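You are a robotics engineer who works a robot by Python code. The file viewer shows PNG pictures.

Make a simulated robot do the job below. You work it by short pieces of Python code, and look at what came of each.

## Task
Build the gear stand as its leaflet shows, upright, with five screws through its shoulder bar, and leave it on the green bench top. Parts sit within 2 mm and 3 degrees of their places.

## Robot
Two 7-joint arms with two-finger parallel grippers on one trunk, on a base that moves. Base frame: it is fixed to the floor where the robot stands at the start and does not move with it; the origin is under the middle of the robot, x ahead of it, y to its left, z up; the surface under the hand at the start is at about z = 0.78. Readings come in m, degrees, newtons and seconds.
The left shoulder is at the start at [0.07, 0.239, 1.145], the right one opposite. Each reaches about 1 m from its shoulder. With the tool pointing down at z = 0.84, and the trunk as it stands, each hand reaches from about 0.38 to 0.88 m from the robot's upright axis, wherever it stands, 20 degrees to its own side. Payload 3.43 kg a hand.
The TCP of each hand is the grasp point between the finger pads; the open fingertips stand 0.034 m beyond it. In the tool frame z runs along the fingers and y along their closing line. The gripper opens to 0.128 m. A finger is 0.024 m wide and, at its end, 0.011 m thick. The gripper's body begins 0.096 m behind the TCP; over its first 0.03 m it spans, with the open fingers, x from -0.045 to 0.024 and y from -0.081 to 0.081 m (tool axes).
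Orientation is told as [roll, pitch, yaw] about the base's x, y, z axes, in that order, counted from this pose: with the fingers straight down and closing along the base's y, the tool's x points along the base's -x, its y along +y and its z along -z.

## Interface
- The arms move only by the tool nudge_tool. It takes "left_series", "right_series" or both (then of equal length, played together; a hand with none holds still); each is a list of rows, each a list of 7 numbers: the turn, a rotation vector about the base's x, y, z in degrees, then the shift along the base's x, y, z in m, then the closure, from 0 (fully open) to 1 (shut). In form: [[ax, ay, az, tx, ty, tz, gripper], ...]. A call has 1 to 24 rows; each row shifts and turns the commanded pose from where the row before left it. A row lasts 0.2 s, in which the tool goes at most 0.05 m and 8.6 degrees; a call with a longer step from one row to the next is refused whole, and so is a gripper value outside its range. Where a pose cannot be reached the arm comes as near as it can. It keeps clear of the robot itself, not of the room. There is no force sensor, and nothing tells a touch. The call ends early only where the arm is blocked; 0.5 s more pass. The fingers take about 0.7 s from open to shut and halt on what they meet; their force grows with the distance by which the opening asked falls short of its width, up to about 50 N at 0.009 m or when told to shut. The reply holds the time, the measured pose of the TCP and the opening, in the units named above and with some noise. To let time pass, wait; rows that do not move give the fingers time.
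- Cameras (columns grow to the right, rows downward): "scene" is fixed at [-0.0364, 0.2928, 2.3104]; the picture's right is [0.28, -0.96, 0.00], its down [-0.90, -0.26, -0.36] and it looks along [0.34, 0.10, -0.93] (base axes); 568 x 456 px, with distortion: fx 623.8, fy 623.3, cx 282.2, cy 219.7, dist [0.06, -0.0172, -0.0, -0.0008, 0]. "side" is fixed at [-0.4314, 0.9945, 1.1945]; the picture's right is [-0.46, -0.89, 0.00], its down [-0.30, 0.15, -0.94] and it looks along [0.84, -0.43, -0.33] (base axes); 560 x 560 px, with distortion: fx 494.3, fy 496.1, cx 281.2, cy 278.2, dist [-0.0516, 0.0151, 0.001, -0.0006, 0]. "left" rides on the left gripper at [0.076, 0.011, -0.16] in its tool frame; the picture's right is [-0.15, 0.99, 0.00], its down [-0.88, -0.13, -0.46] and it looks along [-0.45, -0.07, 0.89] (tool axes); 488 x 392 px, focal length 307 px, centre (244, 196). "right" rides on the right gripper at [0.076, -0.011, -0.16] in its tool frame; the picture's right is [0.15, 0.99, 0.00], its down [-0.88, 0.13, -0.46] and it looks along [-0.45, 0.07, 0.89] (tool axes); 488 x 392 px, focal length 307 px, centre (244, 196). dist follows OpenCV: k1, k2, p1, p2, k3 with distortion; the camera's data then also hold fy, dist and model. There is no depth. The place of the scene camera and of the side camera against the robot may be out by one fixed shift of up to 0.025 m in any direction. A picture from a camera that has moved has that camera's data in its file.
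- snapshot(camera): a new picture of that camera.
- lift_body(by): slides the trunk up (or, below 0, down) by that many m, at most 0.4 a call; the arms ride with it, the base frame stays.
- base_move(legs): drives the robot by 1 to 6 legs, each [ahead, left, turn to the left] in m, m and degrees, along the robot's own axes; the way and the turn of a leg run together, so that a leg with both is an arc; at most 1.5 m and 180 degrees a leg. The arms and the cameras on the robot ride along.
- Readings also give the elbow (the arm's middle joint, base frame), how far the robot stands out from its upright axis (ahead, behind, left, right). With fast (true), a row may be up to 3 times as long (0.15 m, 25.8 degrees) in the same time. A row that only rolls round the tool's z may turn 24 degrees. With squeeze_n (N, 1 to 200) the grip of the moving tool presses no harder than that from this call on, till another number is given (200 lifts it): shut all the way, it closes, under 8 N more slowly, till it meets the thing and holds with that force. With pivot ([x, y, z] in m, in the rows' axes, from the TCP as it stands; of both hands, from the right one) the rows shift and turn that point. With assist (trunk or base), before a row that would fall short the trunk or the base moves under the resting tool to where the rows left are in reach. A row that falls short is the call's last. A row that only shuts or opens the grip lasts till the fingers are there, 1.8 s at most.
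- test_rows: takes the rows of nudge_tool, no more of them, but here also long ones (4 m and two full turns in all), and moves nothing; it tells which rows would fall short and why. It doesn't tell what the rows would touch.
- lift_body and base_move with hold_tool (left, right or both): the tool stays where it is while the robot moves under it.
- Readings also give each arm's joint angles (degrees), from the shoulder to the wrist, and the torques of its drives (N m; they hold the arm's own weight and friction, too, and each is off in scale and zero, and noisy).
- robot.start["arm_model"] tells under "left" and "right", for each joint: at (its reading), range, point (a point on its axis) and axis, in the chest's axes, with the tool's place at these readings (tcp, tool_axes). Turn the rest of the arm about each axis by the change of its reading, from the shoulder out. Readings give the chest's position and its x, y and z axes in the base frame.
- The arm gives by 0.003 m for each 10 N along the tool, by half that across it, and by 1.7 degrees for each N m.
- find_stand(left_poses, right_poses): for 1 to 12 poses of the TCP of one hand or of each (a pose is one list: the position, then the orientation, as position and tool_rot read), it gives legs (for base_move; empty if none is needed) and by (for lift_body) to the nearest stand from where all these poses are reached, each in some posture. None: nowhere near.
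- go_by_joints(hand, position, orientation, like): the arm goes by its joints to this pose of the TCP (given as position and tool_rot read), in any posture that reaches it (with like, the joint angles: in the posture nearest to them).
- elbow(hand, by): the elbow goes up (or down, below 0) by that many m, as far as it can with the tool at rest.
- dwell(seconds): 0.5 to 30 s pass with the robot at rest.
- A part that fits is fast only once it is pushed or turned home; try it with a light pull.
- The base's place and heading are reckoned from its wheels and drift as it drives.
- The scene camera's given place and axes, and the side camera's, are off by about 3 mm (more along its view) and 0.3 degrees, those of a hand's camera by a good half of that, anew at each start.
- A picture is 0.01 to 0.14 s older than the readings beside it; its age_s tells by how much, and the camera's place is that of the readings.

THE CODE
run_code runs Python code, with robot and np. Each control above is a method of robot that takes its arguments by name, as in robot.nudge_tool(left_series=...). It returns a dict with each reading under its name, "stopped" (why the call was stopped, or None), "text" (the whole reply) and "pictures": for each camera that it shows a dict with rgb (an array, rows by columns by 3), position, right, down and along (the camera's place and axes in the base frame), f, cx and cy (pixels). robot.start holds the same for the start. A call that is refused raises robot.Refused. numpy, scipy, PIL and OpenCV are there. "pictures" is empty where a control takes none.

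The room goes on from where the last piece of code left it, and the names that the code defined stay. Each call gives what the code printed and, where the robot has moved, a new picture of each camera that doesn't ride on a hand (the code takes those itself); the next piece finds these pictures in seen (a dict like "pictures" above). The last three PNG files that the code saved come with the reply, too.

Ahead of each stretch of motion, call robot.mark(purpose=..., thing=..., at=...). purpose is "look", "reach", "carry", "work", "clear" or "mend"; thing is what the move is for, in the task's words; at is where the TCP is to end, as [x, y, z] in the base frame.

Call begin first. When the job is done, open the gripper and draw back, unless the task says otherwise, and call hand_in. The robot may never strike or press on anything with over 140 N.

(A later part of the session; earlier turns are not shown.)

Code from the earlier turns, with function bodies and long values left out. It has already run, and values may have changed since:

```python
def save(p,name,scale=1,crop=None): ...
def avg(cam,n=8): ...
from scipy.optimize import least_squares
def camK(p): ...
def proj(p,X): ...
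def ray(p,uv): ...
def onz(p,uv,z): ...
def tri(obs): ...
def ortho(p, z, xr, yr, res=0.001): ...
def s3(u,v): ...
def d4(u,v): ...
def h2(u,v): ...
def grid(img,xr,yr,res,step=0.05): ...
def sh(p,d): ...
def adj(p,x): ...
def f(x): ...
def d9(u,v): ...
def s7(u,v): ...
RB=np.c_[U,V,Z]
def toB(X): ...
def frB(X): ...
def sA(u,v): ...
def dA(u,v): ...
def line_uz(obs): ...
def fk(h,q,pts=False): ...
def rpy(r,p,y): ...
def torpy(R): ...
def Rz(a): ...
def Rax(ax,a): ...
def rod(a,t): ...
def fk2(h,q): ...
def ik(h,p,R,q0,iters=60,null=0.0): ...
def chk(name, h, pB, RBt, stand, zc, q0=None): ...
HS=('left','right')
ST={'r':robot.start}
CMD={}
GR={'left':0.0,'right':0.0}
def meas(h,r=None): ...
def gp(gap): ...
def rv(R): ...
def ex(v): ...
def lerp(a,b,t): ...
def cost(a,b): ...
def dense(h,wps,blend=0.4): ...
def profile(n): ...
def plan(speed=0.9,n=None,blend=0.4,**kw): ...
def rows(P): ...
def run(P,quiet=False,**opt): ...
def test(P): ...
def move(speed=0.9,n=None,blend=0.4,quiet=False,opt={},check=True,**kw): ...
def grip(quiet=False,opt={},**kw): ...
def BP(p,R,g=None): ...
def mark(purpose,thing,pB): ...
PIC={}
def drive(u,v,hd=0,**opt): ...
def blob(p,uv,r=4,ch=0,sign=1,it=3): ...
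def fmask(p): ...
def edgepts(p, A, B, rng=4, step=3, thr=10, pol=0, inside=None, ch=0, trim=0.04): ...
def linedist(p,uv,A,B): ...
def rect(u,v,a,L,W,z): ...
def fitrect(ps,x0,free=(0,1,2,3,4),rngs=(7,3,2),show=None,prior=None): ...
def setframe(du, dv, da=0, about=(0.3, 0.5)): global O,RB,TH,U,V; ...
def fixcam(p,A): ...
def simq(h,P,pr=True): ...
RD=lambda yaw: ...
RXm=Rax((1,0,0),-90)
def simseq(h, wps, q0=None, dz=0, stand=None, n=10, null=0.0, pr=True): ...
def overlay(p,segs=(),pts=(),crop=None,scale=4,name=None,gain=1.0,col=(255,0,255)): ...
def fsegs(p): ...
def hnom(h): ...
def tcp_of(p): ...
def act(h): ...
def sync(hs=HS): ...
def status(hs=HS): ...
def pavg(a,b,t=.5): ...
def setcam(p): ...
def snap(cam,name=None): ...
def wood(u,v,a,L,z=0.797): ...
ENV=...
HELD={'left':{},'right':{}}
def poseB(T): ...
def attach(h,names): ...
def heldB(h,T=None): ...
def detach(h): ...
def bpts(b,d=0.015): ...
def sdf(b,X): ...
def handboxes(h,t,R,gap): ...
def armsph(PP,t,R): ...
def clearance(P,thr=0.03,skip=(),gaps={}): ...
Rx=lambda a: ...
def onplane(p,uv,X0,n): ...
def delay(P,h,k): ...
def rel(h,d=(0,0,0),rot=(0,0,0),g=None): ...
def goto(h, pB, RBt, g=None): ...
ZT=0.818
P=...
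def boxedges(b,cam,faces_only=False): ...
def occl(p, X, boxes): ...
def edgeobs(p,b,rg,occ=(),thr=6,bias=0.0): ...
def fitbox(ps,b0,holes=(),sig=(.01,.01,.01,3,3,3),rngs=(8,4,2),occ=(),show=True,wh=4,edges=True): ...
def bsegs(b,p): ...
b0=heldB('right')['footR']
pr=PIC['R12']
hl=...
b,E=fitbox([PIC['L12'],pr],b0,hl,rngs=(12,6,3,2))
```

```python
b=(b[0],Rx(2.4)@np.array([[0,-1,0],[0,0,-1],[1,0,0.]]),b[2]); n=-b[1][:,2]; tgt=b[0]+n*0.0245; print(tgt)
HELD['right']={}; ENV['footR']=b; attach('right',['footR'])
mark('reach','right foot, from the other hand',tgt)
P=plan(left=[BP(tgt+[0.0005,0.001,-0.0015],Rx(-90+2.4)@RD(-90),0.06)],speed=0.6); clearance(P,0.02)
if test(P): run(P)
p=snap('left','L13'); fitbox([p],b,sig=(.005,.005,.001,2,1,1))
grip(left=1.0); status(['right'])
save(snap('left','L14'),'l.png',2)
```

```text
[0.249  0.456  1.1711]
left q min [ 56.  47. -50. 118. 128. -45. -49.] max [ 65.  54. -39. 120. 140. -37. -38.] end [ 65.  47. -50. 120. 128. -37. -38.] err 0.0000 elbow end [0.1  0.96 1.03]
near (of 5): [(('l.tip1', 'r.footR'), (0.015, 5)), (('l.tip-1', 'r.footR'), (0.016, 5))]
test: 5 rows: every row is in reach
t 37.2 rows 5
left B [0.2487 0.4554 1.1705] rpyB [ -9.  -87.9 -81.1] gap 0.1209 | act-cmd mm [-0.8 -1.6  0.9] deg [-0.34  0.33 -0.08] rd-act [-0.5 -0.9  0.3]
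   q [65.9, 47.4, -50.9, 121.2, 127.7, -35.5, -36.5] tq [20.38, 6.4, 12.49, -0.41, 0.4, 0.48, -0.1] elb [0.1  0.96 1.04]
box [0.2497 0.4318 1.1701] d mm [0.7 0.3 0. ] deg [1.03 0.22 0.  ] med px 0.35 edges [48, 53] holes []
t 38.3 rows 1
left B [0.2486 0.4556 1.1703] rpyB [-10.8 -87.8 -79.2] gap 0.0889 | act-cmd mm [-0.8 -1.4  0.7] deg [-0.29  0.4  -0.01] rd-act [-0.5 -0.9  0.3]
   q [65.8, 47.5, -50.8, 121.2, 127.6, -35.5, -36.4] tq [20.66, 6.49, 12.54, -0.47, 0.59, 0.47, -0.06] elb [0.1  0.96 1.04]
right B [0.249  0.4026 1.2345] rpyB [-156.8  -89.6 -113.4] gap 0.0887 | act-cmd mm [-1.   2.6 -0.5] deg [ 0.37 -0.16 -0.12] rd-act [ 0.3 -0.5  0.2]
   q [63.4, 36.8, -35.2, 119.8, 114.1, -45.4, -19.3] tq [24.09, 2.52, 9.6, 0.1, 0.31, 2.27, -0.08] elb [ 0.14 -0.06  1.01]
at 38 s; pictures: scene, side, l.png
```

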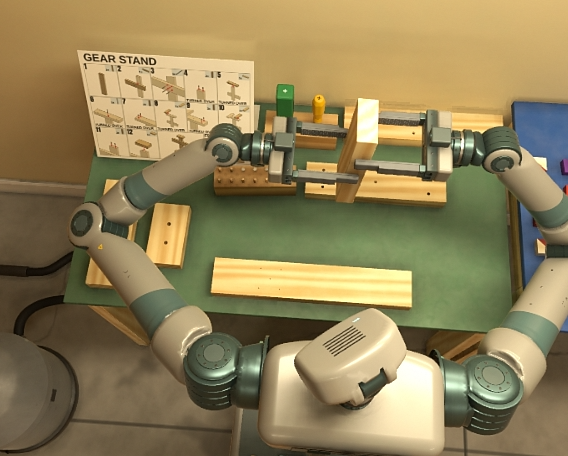

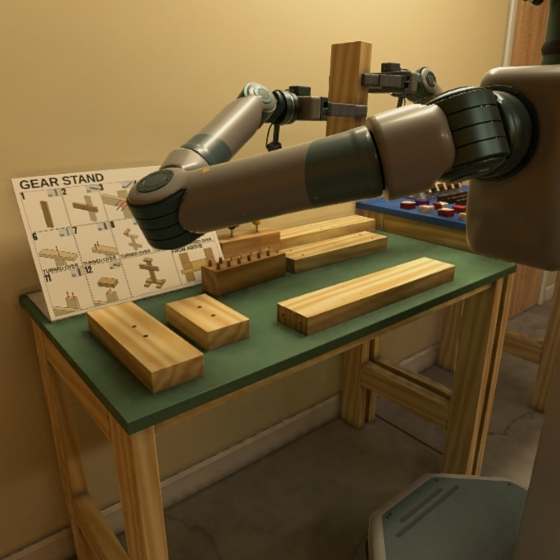

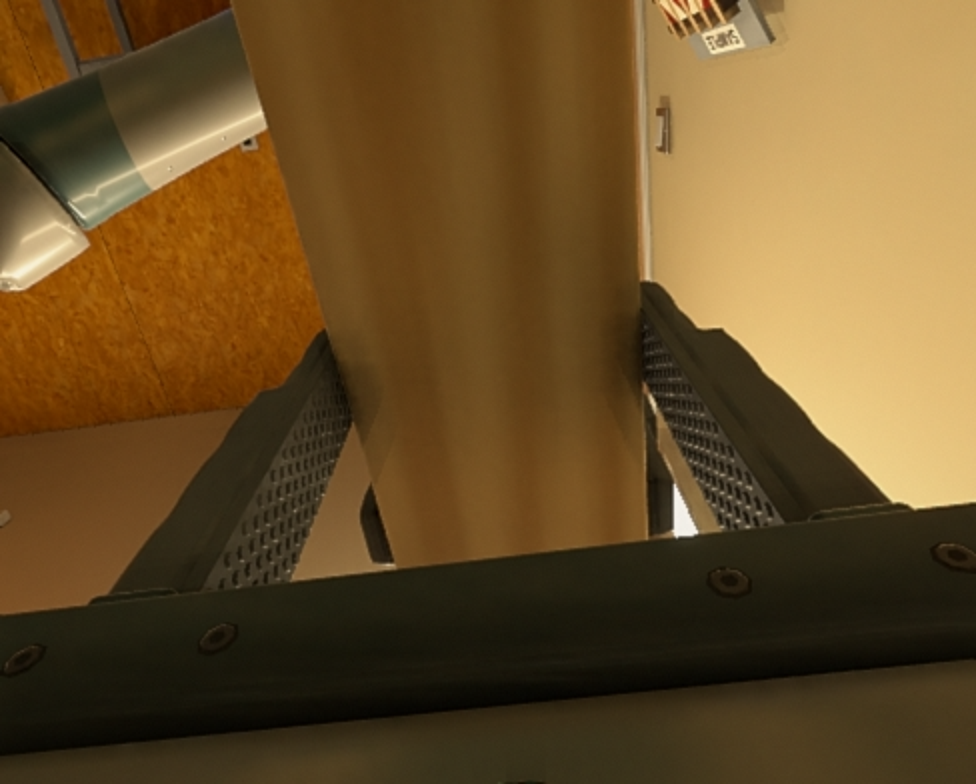

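```python
detach('right'); attach('left',['footR']); print(HELD['left'])
mark('clear','right foot',(0.25,0.24,1.2))
grip(right=0.0,quiet=True)
P=plan(right=[BP((0.25,0.31,1.235),Rx(90)@RD(90)),BP((0.25,0.21,1.21),Rx(90)@RD(90))],
       left=[BP((0.235,0.42,1.08),Rx(-40)@RD(-90)),BP((0.221,0.35,0.93),RD(-90)),BP((0.221,0.35,0.84),RD(-90))],speed=0.9)
Pr=plan(right=[BP((0.25,0.21,1.22),Rx(90)@RD(90))],n=6)['right']
def pad(P,n=None):
    n=n or max(len(v) for v in P.values())
    return {h:v+[v[-1]]*(n-len(v)) for h,v in P.items()}
def late(seq,k): return [seq[0]]*k+seq
P=pad({'right':Pr,'left':late(plan(left=[BP((0.235,0.42,1.08),Rx(-40)@RD(-90)),BP((0.221,0.35,0.93),RD(-90)),BP((0.221,0.35,0.836),RD(-90))],speed=0.9)['left'],3)})
clearance(P)
mark('carry','right foot, turned over, onto the bench',(0.221,0.35,0.823))
if test(P): run(P)
save(snap('left','L15'),'l.png',2)
```

```text
{'footR': (array([-0.0006,  0.0002,  0.0242]), array([[-1.    ,  0.0057,  0.0057],
       [-0.0057, -1.    ,  0.0006],
       [ 0.0058,  0.0005,  1.    ]]), array([0.14  , 0.0445, 0.019 ]))}
left q min [  65.    7. -103.  105.   88.  -80.  -38.] max [ 99.  48. -50. 121. 128. -37.   9.] end [  92.    7. -103.  105.   88.  -77.    9.] err 0.0001 elbow end [0.24 0.68 1.15]
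right q min [ 50.  36. -36. 111. 114. -65. -39.] max [ 64.  51. -15. 119. 138. -46. -20.] end [ 50.  51. -15. 111. 138. -65. -39.] err 0.0001 elbow end [ 0.04 -0.15  0.99]
near (of 18): [(('l.footR', 'bench'), (0.012, 18)), (('r.tip1', 'l.footR'), (0.019, 1)), (('l.footR', 'r.tip1'), (0.019, 1)), (('r.tip-1', 'l.footR'), (0.02, 1)), (('l.footR', 'r.tip-1'), (0.02, 1)), (('l.tip1', 'bench'), (0.022, 18)), (('l.tip-1', 'bench'), (0.022, 18))]
test: 18 rows: every row is in reach
t 43.9 rows 18
right B [0.2509 0.2128 1.2206] rpyB [-127.1  -89.4 -143. ] gap 0.1279 | act-cmd mm [0.9 2.8 0.6] deg [ 0.37 -0.49 -0.17] rd-act [-0.3 -1.   0.2]
   q [49.5, 51.1, -14.9, 111.6, 137.9, -63.9, -38.6] tq [19.49, 8.86, 6.71, 2.45, 0.54, 0.91, -0.11] elb [ 0.04 -0.14  0.99]
left B [0.2198 0.3533 0.8375] rpyB [ -0.   -0.3 -89.8] gap 0.0889 | act-cmd mm [-1.2  3.3  1.5] deg [-0.31  0.02  0.2 ] rd-act [ 1.  -0.4  0.4]
   q [92.1, 7.5, -103.0, 106.7, 88.0, -76.9, 9.6] tq [28.0, 2.11, 15.22, -1.2, 0.24, -0.16, -0.12] elb [0.24 0.68 1.15]
at 44 s; pictures: scene, side, l.png
```

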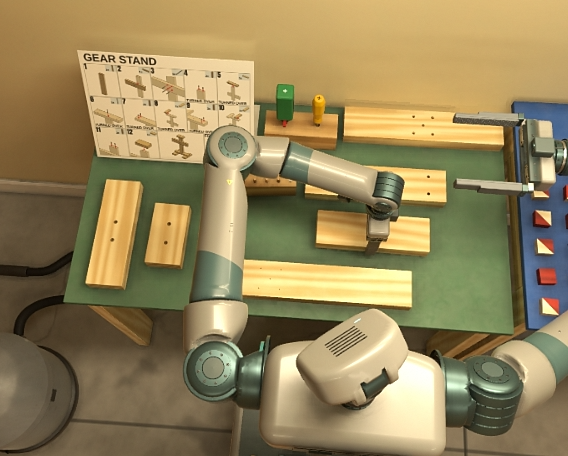

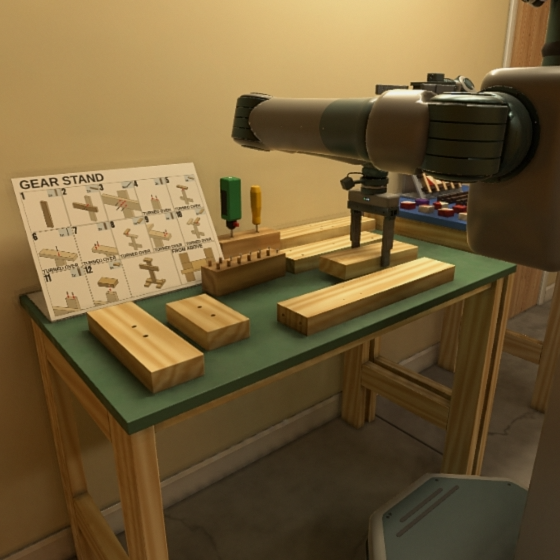

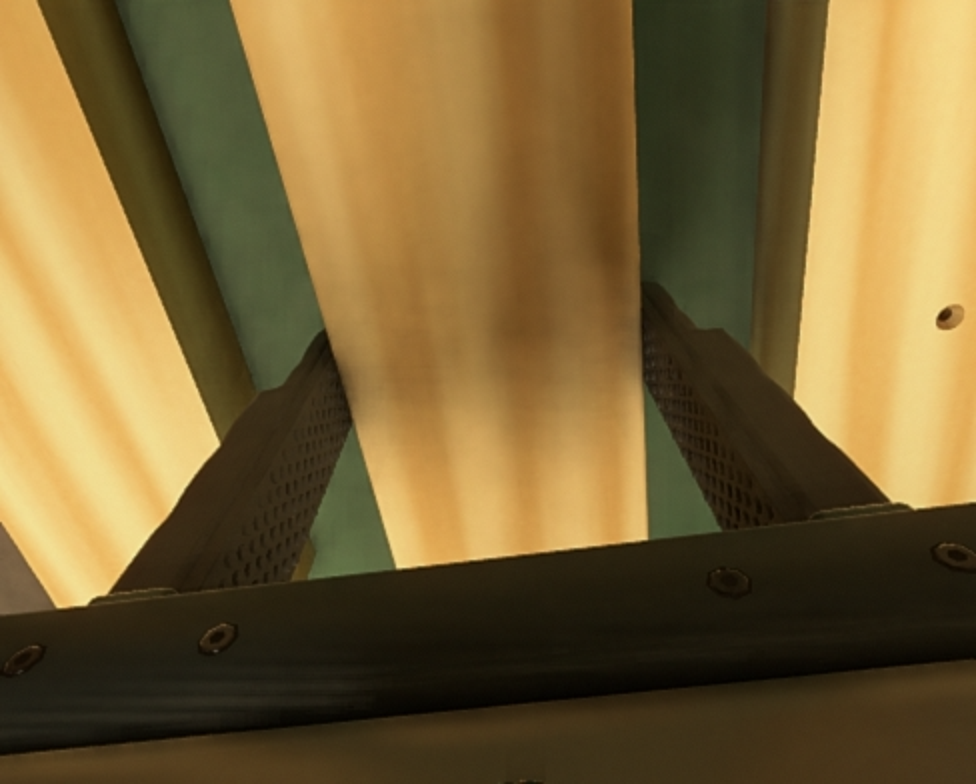

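```python
move(left=[rel('left',(0,0,-0.0152))],speed=0.3,check=False); snap('left','L16')
detach('left'); ENV['footR']=wood(*ENV['footR'][0][:2],90,.28,.799); print(ENV['footR'][0])
mark('clear','right foot',(0.221,0.36,0.93))
grip(left=0.1,quiet=True)
mark('reach','left foot',(0.197,0.997,0.92))
P=plan(left=[BP((0.221,0.35,0.95),RD(-90)),BP((0.20,0.70,0.99),RD(-45)),BP((0.197,0.997,0.92),RD(0),0.08)],speed=0.95)
Pr=plan(right=[BP((0.25,0.31,1.16),Rx(90)@RD(90))],n=8)['right']
P=pad({'left':P['left'],'right':late(Pr,len(P['left'])-9)})
clearance(P)
if test(P): run(P)
save(snap('left','L17'),'l.png',2)
```

```text
t 44.8 rows 2
left B [0.2199 0.3522 0.825 ] rpyB [ -0.3  -0.9 -89.9] gap 0.0889 | act-cmd mm [-1.1  2.2  4.2] deg [-0.93  0.33  0.1 ] rd-act [-0.5 -0.1 -0.5]
   q [90.7, 7.6, -103.5, 106.3, 86.7, -75.9, 9.3] tq [26.09, -0.7, 12.97, -1.61, 0.1, -0.32, 0.01] elb [0.24 0.69 1.14]
[0.22   0.3512 0.799 ]
left q min [  90.    7. -105.  105.   87.  -91.    8.] max [108.  86. -96. 128. 101. -76.  25.] end [ 105.   86. -105.  106.   91.  -90.   20.] err 0.0001 elbow end [-0.13  1.08  1.15]
right q min [ 48.  44. -25. 111. 126. -65. -38.] max [ 50.  51. -16. 118. 138. -54. -37.] end [ 48.  44. -25. 118. 126. -54. -37.] err 0.0001 elbow end [ 0.06 -0.11  0.95]
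near (of 18): [(('r.elbow', 'blue'), (0.004, 18)), (('r.upper', 'blue'), (0.011, 18)), (('l.tip-1', 'footR'), (0.012, 1)), (('l.tip1', 'footR'), (0.014, 1)), (('r.fore', 'blue'), (0.024, 18)), (('l.tip1', 'base'), (0.026, 1)), (('l.tip-1', 'post'), (0.026, 1)), (('l.tip1', 'bench'), (0.028, 1)), (('l.tip-1', 'bench'), (0.028, 1))]
test: 18 rows: every row is in reach
t 51.2 rows 18
left B [0.198  0.9989 0.9211] rpyB [ 0.1  0.1 -0.1] gap 0.1173 | act-cmd mm [1.  1.9 1.1] deg [ 0.14  0.13 -0.1 ] rd-act [ 0.4  0.2 -0. ]
   q [102.2, 86.1, -100.8, 107.2, 91.0, -91.1, 21.0] tq [10.7, -5.5, 14.0, -1.13, 0.17, -0.2, -0.04] elb [-0.13  1.08  1.15]
right B [0.2508 0.3156 1.1622] rpyB [-115.6  -89.4 -154.5] gap 0.1279 | act-cmd mm [0.8 5.6 2.2] deg [ 0.28 -0.58 -0.13] rd-act [-0.4 -0.6  1.3]
   q [46.6, 43.7, -23.7, 118.7, 125.5, -53.8, -37.0] tq [17.04, 7.84, 6.97, 1.82, 0.57, 0.94, -0.19] elb [ 0.06 -0.11  0.95]
at 51 s; pictures: scene, side, l.png
```

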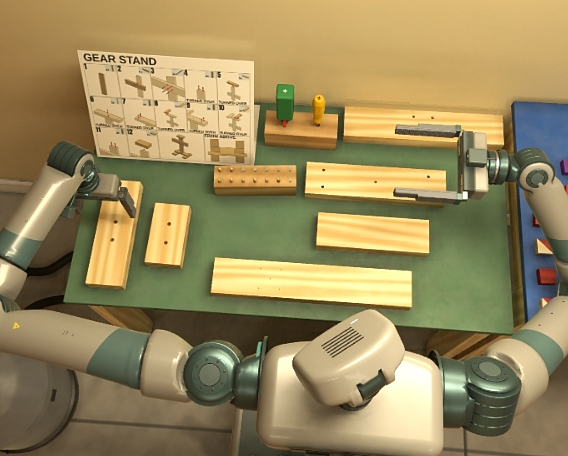

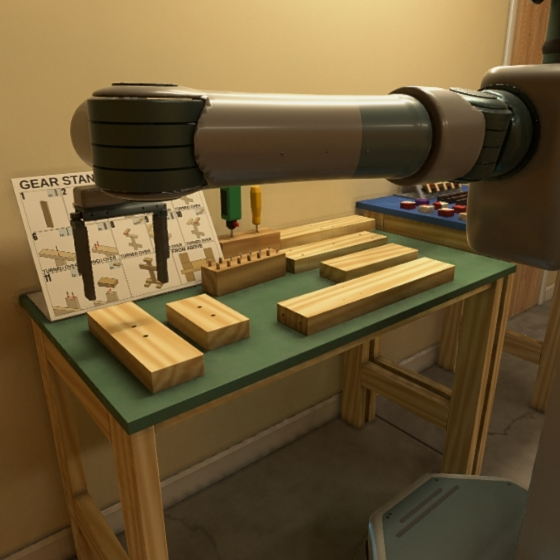

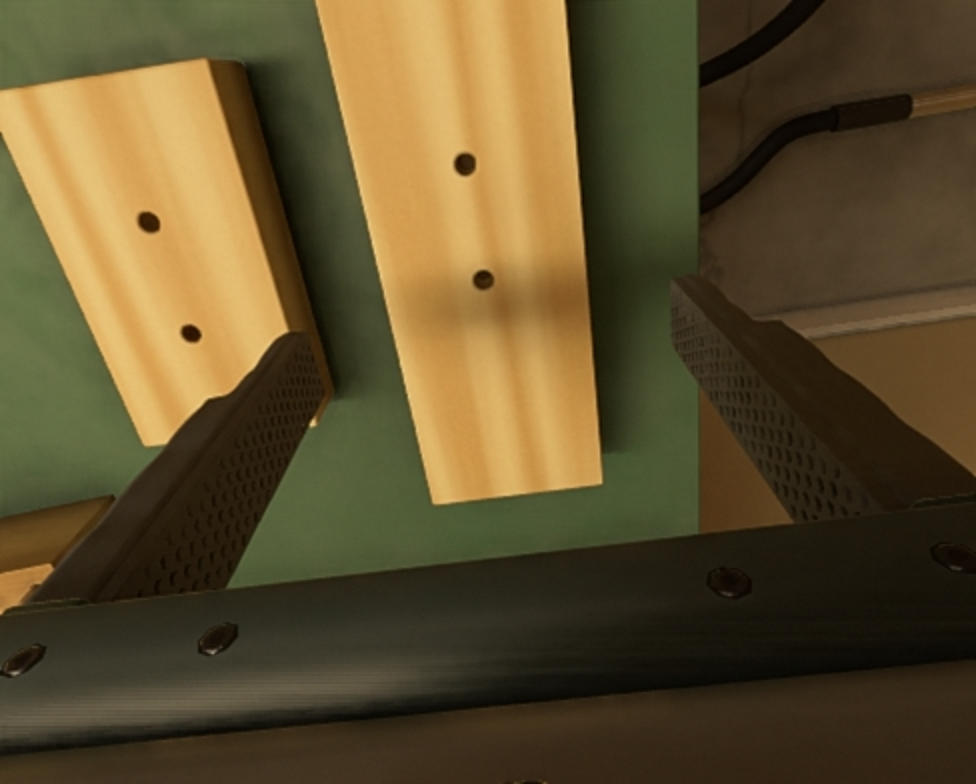

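```python
def clearance(P,thr=0.03,skip=(),top=10):
    n=len(next(iter(P.values()))); sims={}
    for h in HS:
        if h in P: sims[h]=simq(h,P)
        else: sims[h]=simq(h,{h:[CMD[h]+(GR[h],)]},False)*n
    r=ST['r']; cB=toB(r['chest position']); A=RB.T@np.array(r['chest axes']).T
    E=dict(ENV); E['chest']=(cB+A@[0.01,0,-.08],A,np.array([.12,.16,.16])); E['head']=(cB+A@[0.04,0,.3],A,np.array([.12,.12,.13]))
    best={}
    def rec(k,d,i):
        if d<thr and d<best.get(k,(9,))[0]: best[k]=(round(float(d),3),i)
    for i in range(1,n):
        G={}
        for h in HS:
            p,R,g=P[h][i] if h in P else CMD[h]+(GR[h],); t,R=poseB((p,R)); gap=max((1-g)*.128,r[h+'_finger_gap'] if (g>0.5 and GR[h]>0.97) else 0)
            B=handboxes(h,t,R,gap); B.update(heldB(h,(t,R))); S=armsph(sims[h][i][2],t,R)
            G[h]=(B,[(k,bpts(b),0) for k,b in B.items()]+S)
        for h in P:
            o='left' if h=='right' else 'right'
            for k,X,r_ in G[h][1]:
                for e,b in list(E.items())+[(o[0]+'.'+kk,bb) for kk,bb in G[o][0].items()]:
                    if e in skip or (e=='chest' and k=='upper'): continue
                    rec((h[0]+'.'+k.rstrip('-1'),e.rstrip('-1')),sdf(b,X).min()-r_,i)
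                for kk,Y,r2 in G[o][1]:
                    if r2>0: rec((h[0]+'.'+k.rstrip('-1'),o[0]+'.'+kk),np.sqrt(((X[:,None]-Y[None])**2).sum(-1).min())-r_-r2,i)
                if k in HELD[h]:
                    for kk,Y,r2 in G[h][1]:
                        if r2>0 or kk in('cam','body'): rec((h[0]+'.'+k,'own '+kk),sdf(G[h][0][k],Y).min()-r2,i)
    L=sorted(best.items(),key=lambda x:x[1]); print('near (of %d):'%(n-1),'; '.join('%s~%s %.3f@%d'%(k[0],k[1],d,i) for k,(d,i) in L[:top]))
    bad=[k for k,(d,i) in L if d<0.008 and i>1 and any(w in k[0]+k[1] for w in('upper','fore','elbow','wrist','cam','body'))]
    if bad: print('TOO NEAR',bad)
    return not bad
def go(P,force=False,**opt):
    ok=clearance(P)
    if (ok or force) and test(P): return run(P,**opt)
    raise RuntimeError('not run')
p=PIC['L17']; H=toB(onz(p,[blob(p,h2(*q),7) for q in[(465,164),(483,279)]],ZT)); print(H); c=H.mean(0)
mark('reach','left foot',(c[0]+0.02,c[1],0.8235))
go(plan(left=[goto('left',(c[0]+0.02,c[1],0.8235),RD(0))],right=[BP((0.25,0.31,1.21),Rx(90)@RD(90))],speed=0.6))
save(snap('left','L18'),'l.png',2)
```

```text
[[0.151  0.9965 0.818 ]
 [0.1994 0.9964 0.818 ]]
left q min [  94.   85. -108.  106.   86.  -90.   21.] max [ 102.   86. -101.  107.   91.  -76.   22.] end [  94.   85. -108.  106.   86.  -76.   22.] err 0.0001 elbow end [-0.12  1.08  1.14]
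right q min [ 47.  44. -24. 117. 126. -54. -37.] max [ 53.  44. -24. 118. 126. -54. -31.] end [ 53.  44. -24. 117. 126. -54. -31.] err 0.0001 elbow end [ 0.08 -0.11  0.98]
near (of 5): r.elbow~blue 0.007@1; l.tip~bench 0.008@5; l.tip~footL 0.012@5; r.upper~blue 0.014@1; l.fin~footL 0.016@5; l.fin~cap 0.016@5; l.tip~cap 0.018@4; r.fore~blue 0.027@1
test: 5 rows: every row is in reach
t 53.7 rows 5
left B [0.1931 0.9941 0.8233] rpyB [ 0.1 -0.2 -0. ] gap 0.1173 | act-cmd mm [-1.1 -0.4  0.9] deg [ 0.22 -0.03 -0.15] rd-act [-0.4 -1.4 -0.2]
   q [91.6, 85.5, -105.2, 107.1, 85.8, -76.7, 22.2] tq [11.08, 0.53, 13.18, -0.93, 0.11, -0.14, -0.06] elb [-0.13  1.09  1.14]
right B [0.2497 0.312  1.2103] rpyB [-114.5  -89.3 -155.7] gap 0.1279 | act-cmd mm [-0.3  2.   0.3] deg [ 0.29 -0.65 -0.21] rd-act [-0.8 -0.8  0. ]
   q [53.1, 43.7, -23.5, 117.9, 125.9, -54.4, -31.2] tq [20.74, 5.42, 7.49, 1.56, 0.56, 0.81, -0.13] elb [ 0.08 -0.1   0.98]
at 54 s; pictures: scene, side, l.png
```

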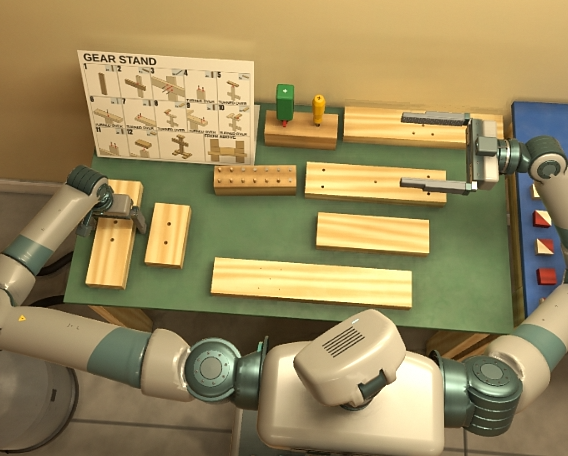

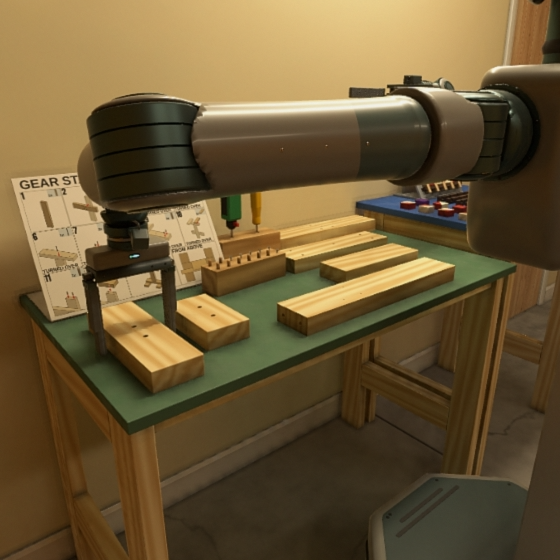

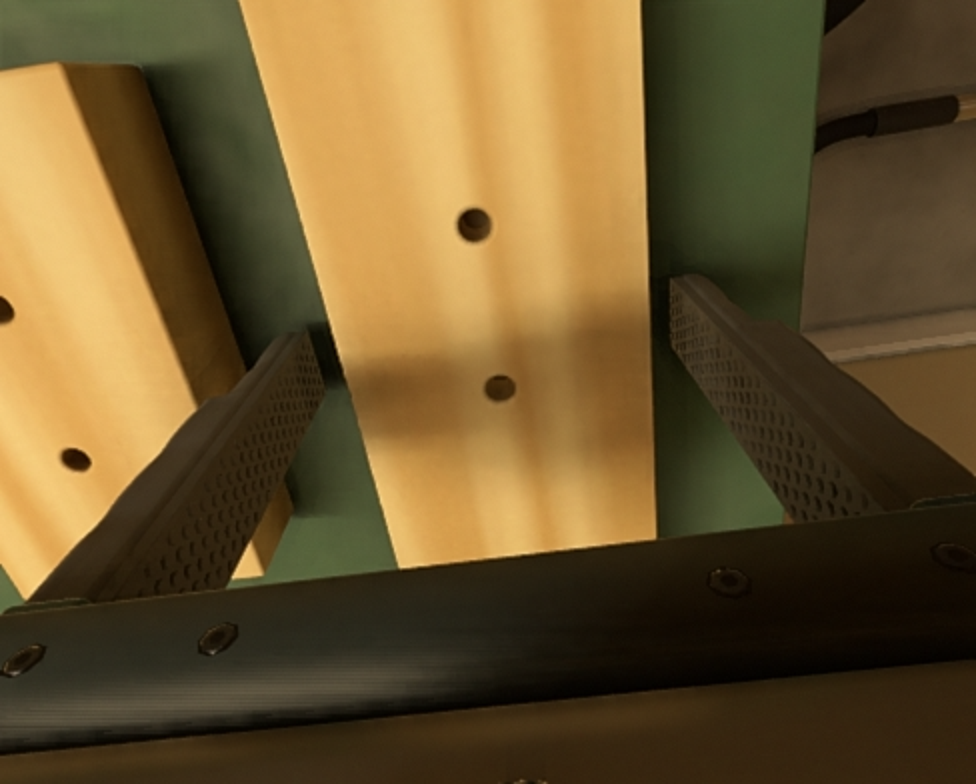

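```python
grip(left=1.0,quiet=True); p=snap('left','L19'); H=toB(onz(p,[blob(p,h2(*q),10) for q in[(470,225),(496,388)]],ZT)); print(H,ST['r']['left_finger_gap']); c=H.mean(0)
ENV['footL']=wood(c[0],c[1],0,.28,.799); attach('left',['footL']); print(HELD['left'])
mark('carry','left foot, to turn it over',(0.25,0.451,1.25))
go(plan(left=[rel('left',(0,0,0.11)),BP((0.20,0.75,1.10),Rx(-35)@RD(-45)),BP((0.25,0.451,1.25),Rx(-90)@RD(-90))],speed=0.9))
save(snap('left','L20'),'l.png',2);save(snap('right','R20'),'r.png',2)
```

```text
[[0.1514 0.995  0.818 ]
 [0.2001 0.9951 0.818 ]] 0.0888
{'footL': (array([0.0181, 0.0003, 0.0235]), array([[-1.    , -0.0022, -0.002 ],
       [-0.0022,  1.    ,  0.0026],
       [ 0.002 ,  0.0026, -1.    ]]), array([0.14  , 0.0445, 0.019 ]))}
left q min [  86.   50. -105.  106.   86.  -92.  -47.] max [107.  86. -66. 121. 148. -28.  21.] end [ 86.  50. -66. 118. 148. -28. -47.] err 0.0001 elbow end [0.1  0.97 1.14]
near (of 20): l.footL~bench 0.020@1; l.tip~bench 0.028@1
test: 20 rows: every row is in reach
t 59.6 rows 20
left B [0.2469 0.4505 1.2504] rpyB [-32.  -89.8 -57.9] gap 0.0888 | act-cmd mm [-3.1 -0.5  0.4] deg [0.13 0.08 0.14] rd-act [0.1 0.  0.4]
   q [83.1, 49.6, -61.8, 119.4, 140.6, -29.3, -39.3] tq [24.21, 2.97, 15.18, -2.25, 0.74, 1.3, -0.07] elb [0.1  0.97 1.12]
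at 60 s; pictures: scene, side, l.png, r.png
```

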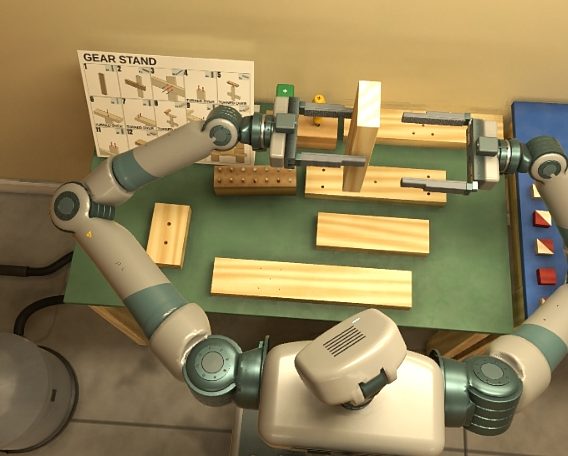

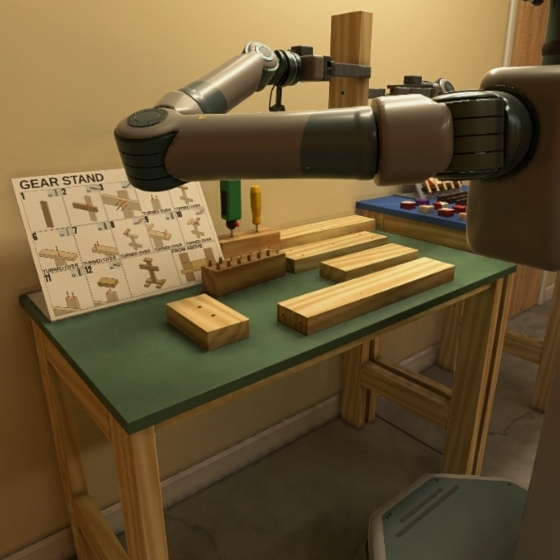

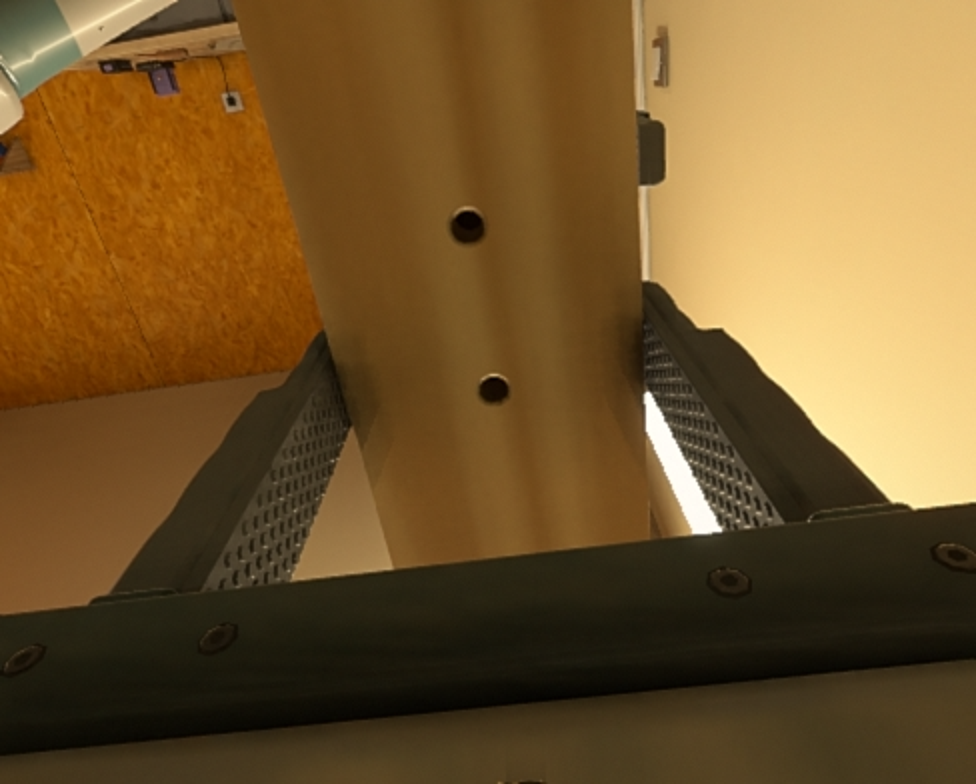

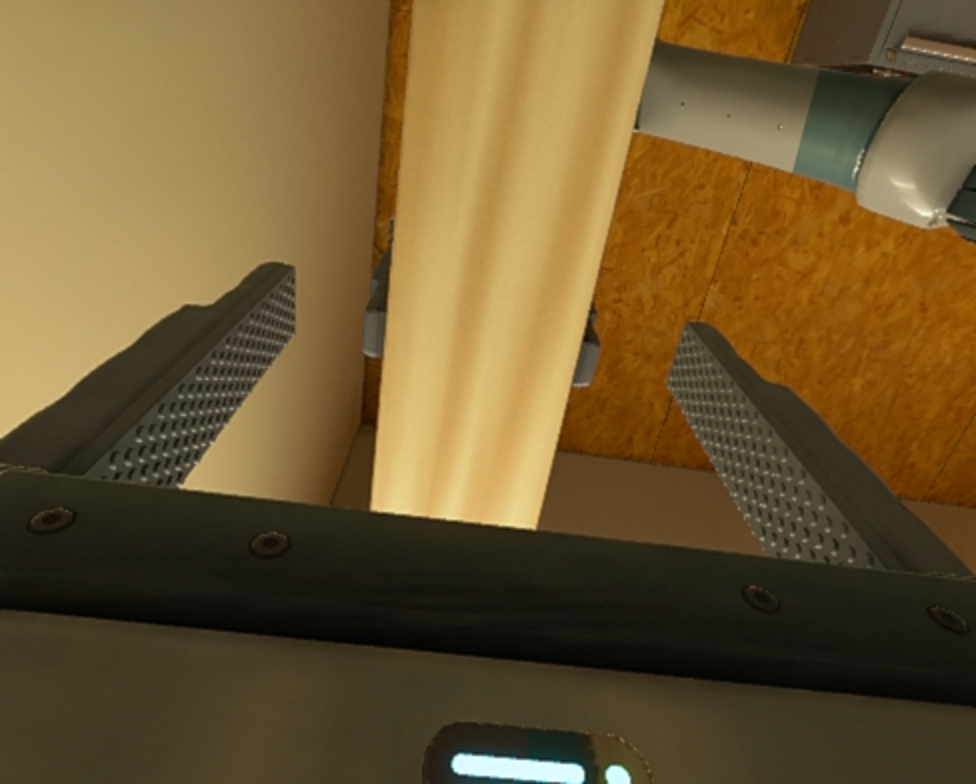

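```python
b=heldB('left')['footL']; print(b[0])
mark('reach','left foot, from the other hand',(b[0][0],b[0][1]-0.0245,1.21))
go(plan(right=[goto('right',(b[0][0],b[0][1]-0.0255,1.2105),Rx(90)@RD(90),0.06)],speed=0.6))
snap('right','R21')
grip(right=1.0); status(['left']); p=snap('right','R22'); save(p,'r.png',2)
assert 0.085<ST['r']['right_finger_gap']<0.091
```

```text
[0.2472 0.4271 1.2322]
right q min [ 54.  37. -36. 117. 113. -54. -31.] max [ 61.  44. -25. 120. 126. -45. -21.] end [ 61.  37. -36. 120. 113. -45. -21.] err 0.0001 elbow end [ 0.13 -0.06  0.99]
near (of 5): r.tip~l.footL 0.012@5; r.tip~l.tip 0.017@4; r.fin~l.footL 0.017@5; r.tip~l.fin 0.027@5; r.fin~l.tip 0.027@5
test: 5 rows: every row is in reach
t 61.4 rows 5
right B [0.2454 0.402  1.2106] rpyB [ 15.1 -89.8  74.6] gap 0.1198 | act-cmd mm [-1.   0.4  0.9] deg [ 0.2  -0.53 -0.33] rd-act [ 0.  -0.3 -0.4]
   q [60.1, 37.1, -34.8, 121.4, 112.6, -45.4, -20.0] tq [22.28, 4.28, 8.24, 0.85, 0.35, 0.93, -0.09] elb [ 0.12 -0.06  0.99]
t 62.8 rows 1
right B [0.2468 0.4014 1.2109] rpyB [ 56.  -89.7  33.7] gap 0.0887 | act-cmd mm [ 0.4 -0.2  1.3] deg [ 0.19 -0.32 -0.3 ] rd-act [-0.8 -0.9  0.5]
   q [60.1, 37.0, -34.8, 121.2, 112.8, -45.5, -20.1] tq [23.16, 2.78, 7.24, 1.63, 0.28, 1.04, -0.01] elb [ 0.13 -0.06  0.99]
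left B [0.2464 0.4528 1.2509] rpyB [-119.2  -89.7   29.4] gap 0.0888 | act-cmd mm [-3.6  1.8  0.9] deg [-0.14  0.25  0.19] rd-act [-0.8 -0.8 -0.6]
   q [82.8, 49.7, -61.5, 119.7, 140.8, -29.1, -39.3] tq [23.85, 3.7, 15.13, -2.86, 0.58, 1.46, -0.11] elb [0.11 0.97 1.12]
at 63 s; pictures: scene, side, r.png
```

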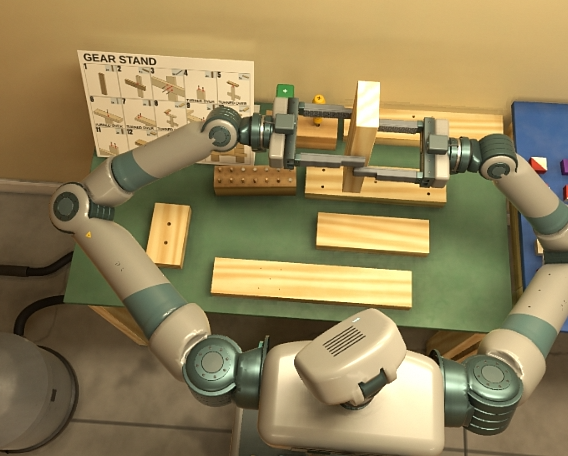

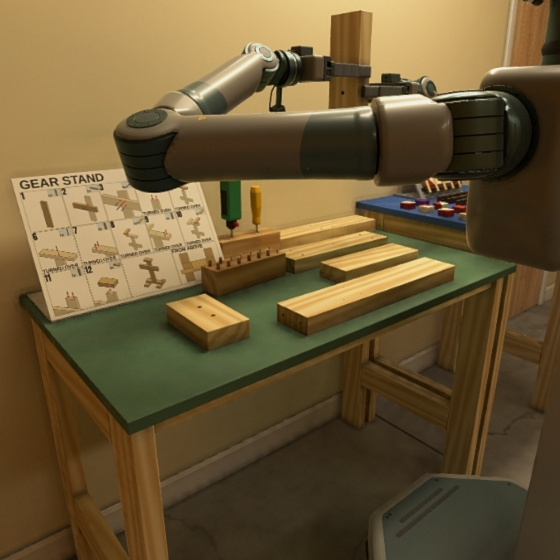

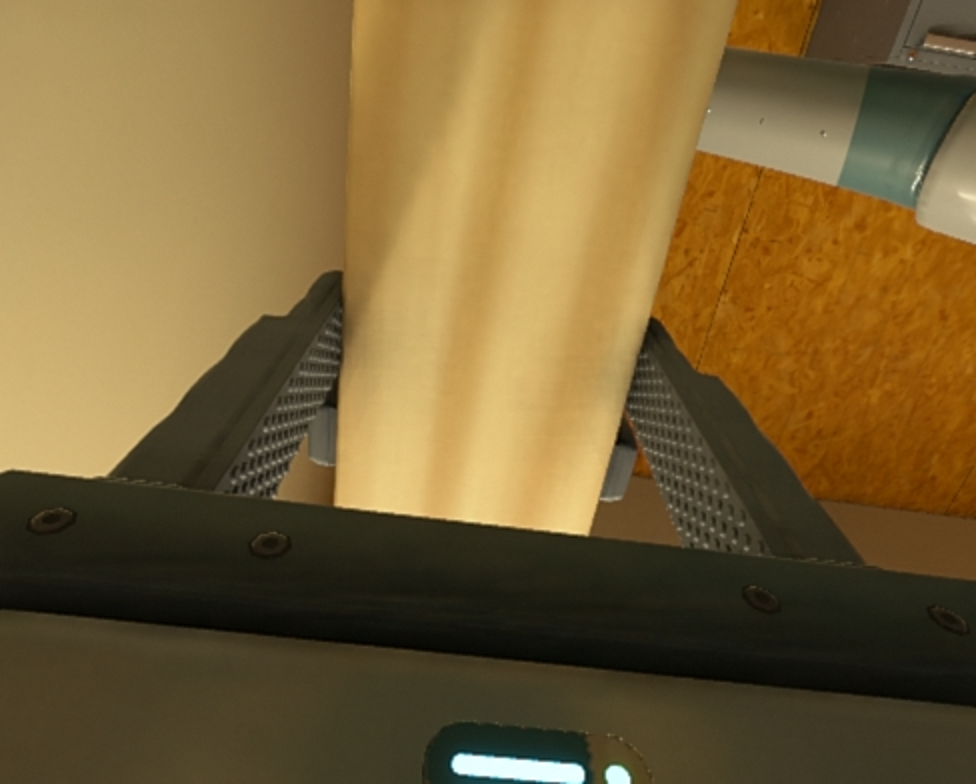

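```python
detach('left'); attach('right',['footL']); print(HELD['right'])
mark('clear','left foot',(0.25,0.55,1.25))
grip(left=0.0,quiet=True)
mark('carry','left foot, turned over, onto the bench',(0.228,0.095,0.825))
Pl=plan(left=[BP((0.25,0.55,1.25),Rx(-90)@RD(-90)),BP((0.24,0.68,1.12),Rx(-45)@RD(-45),0.4),BP((0.25,0.66,0.98),RD(0),0.8)],speed=0.9)['left']
Pr=plan(right=[BP((0.24,0.25,1.12),Rx(50)@RD(55)),BP((0.228,0.095,0.96),RD(0)),BP((0.228,0.095,0.838),RD(0))],speed=0.9)['right']
go(pad({'left':Pl,'right':late(Pr,2)}))
save(snap('left','L23'),'l.png',2);save(snap('right','R23'),'r.png',2); print(heldB('right'))
```

```text
{'footL': (array([-0.022 ,  0.0004,  0.0278]), array([[-1.    , -0.0022, -0.0024],
       [ 0.0021, -1.    ,  0.0063],
       [-0.0024,  0.0063,  1.    ]]), array([0.14  , 0.0445, 0.019 ]))}
left q min [ 76.  49. -94. 114.  99. -91. -46.] max [102.  69. -53. 121. 150. -31.  70.] end [102.  50. -94. 120.  99. -91.  70.] err 0.0000 elbow end [0.1  0.96 1.21]
right q min [  60.   36.  -75.  119.   79. -100.  -21.] max [ 81.  62. -35. 124. 118. -46.  61.] end [ 69.  61. -75. 122.  79. -93.  60.] err 0.0001 elbow end [ 0.03 -0.18  1.07]
near (of 22): r.footL~bench 0.011@22; l.tip~r.footL 0.016@1; r.footL~l.tip 0.016@1; l.tip~r.tip 0.017@1; r.tip~l.tip 0.017@1; r.tip~bench 0.024@22; r.footL~base 0.026@21
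test: 22 rows: every row is in reach
t 69.5 rows 22
left B [0.2498 0.66   0.9818] rpyB [-0.1  0.   0. ] gap 0.0256 | act-cmd mm [-0.2  0.   1.8] deg [-0.13  0.    0.04] rd-act [-0.2  0.  -0.1]
   q [99.8, 49.9, -89.9, 120.4, 99.0, -93.1, 71.0] tq [21.05, -1.18, 12.78, -2.33, 0.2, -0.09, -0.09] elb [0.11 0.97 1.19]
right B [0.2265 0.0968 0.8374] rpyB [-0.2  0.1  0.3] gap 0.0887 | act-cmd mm [-1.5  1.8 -0.6] deg [-0.24  0.05  0.26] rd-act [-0.9  0.1  0.8]
   q [68.4, 61.1, -74.3, 122.9, 79.3, -92.8, 59.7] tq [20.79, 4.83, 10.57, 2.69, -0.01, -0.07, -0.1] elb [ 0.03 -0.18  1.07]
{'footL': (array([0.2484, 0.0972, 0.8096]), array([[ 1.    ,  0.0068,  0.0015],
       [ 0.0067, -1.    ,  0.0021],
       [ 0.0015, -0.0021, -1.    ]]), array([0.14  , 0.0445, 0.019 ]))}
at 69 s; pictures: scene, side, l.png, r.png
```

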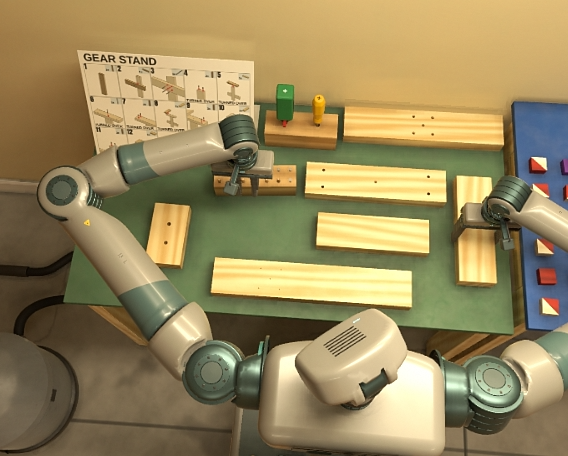

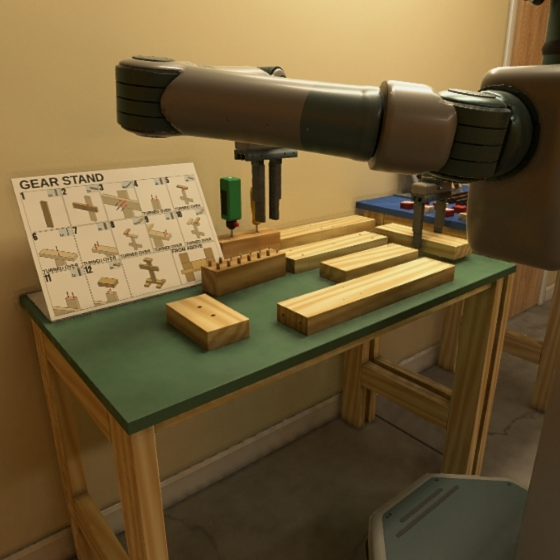

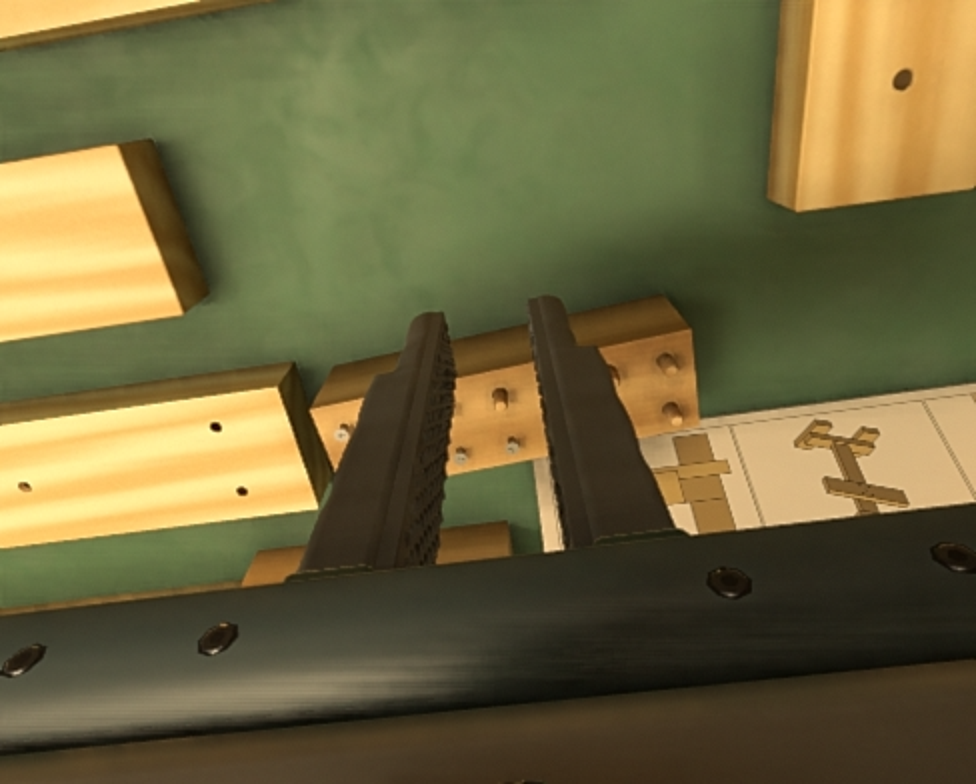

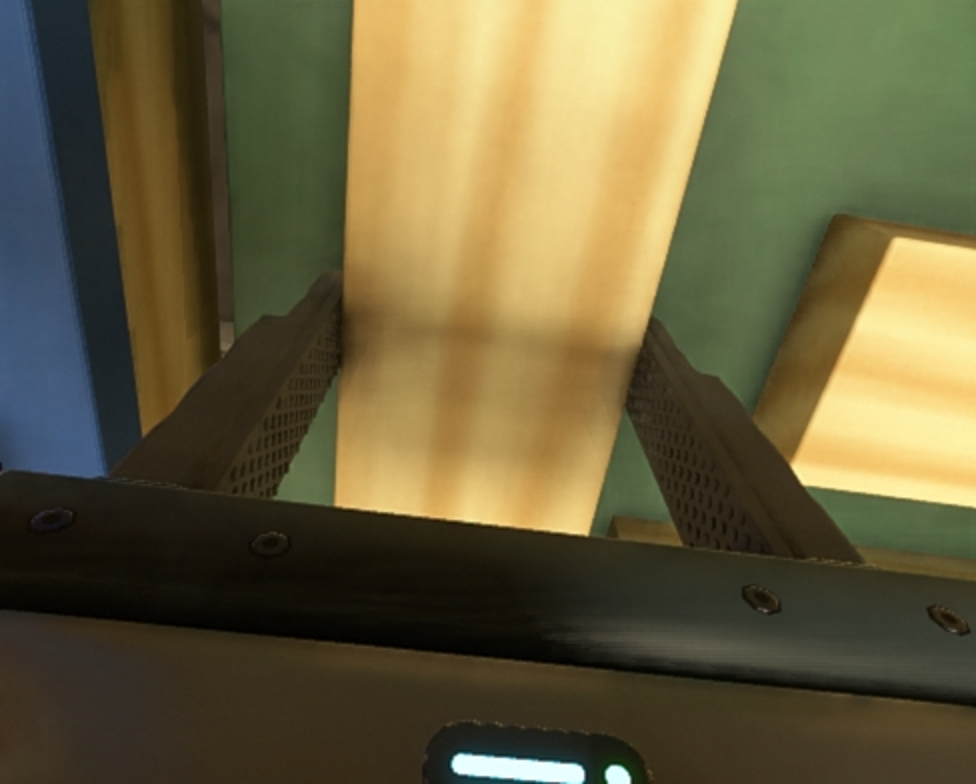

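```python
move(right=[rel('right',(0,0,-0.0125))],speed=0.25,check=False); snap('right','R24')
detach('right'); ENV['footL']=wood(*ENV['footL'][0][:2],0.3,.28,.799); print(ENV['footL'][0])
mark('clear','left foot',(0.228,0.095,0.93))
grip(right=0.1,quiet=True)
mark('reach','shoulder bar',(0.50,0.221,0.90))
go(plan(right=[BP((0.228,0.095,0.93),RD(0)),BP((0.42,0.19,0.96),RD(65),0.0),BP((0.50,0.221,0.895),RD(90),0.0)],speed=0.9))
save(snap('right','R25'),'r.png',2)
```

```text
t 70.6 rows 2
right B [0.2289 0.0958 0.8257] rpyB [-0.1  0.1  0.5] gap 0.0887 | act-cmd mm [0.9 0.8 0.2] deg [-0.15  0.12  0.46] rd-act [ 0.2 -0.6  0.6]
   q [67.2, 60.9, -74.8, 122.3, 78.0, -91.8, 59.2] tq [20.62, 5.47, 10.44, 2.54, -0.16, 0.14, -0.23] elb [ 0.02 -0.18  1.06]
[0.2508 0.0963 0.799 ]
right q min [  67.   22.  -78.   61.   78. -104.  -53.] max [ 84.  61. -70. 123.  89. -92.  60.] end [ 83.  22. -78.  61.  80. -96. -53.] err 0.0000 elbow end [0.21 0.05 1.1 ]
near (of 15): r.tip~footL 0.012@1; r.body~wall 0.019@15; r.fin~wall 0.019@15; r.tip~wall 0.025@15
test: 15 rows: every row is in reach
t 75.5 rows 15
right B [0.5017 0.2229 0.8965] rpyB [-0.  -0.3 90.4] gap 0.1267 | act-cmd mm [1.7 1.9 1.5] deg [ 0.29 -0.02  0.35] rd-act [-1.1  0.   0.3]
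   q [84.0, 23.3, -78.9, 62.2, 81.1, -94.7, -52.7] tq [30.78, -0.02, 8.93, 2.21, -0.1, -0.02, -0.2] elb [0.21 0.04 1.11]
at 76 s; pictures: scene, side, r.png
```

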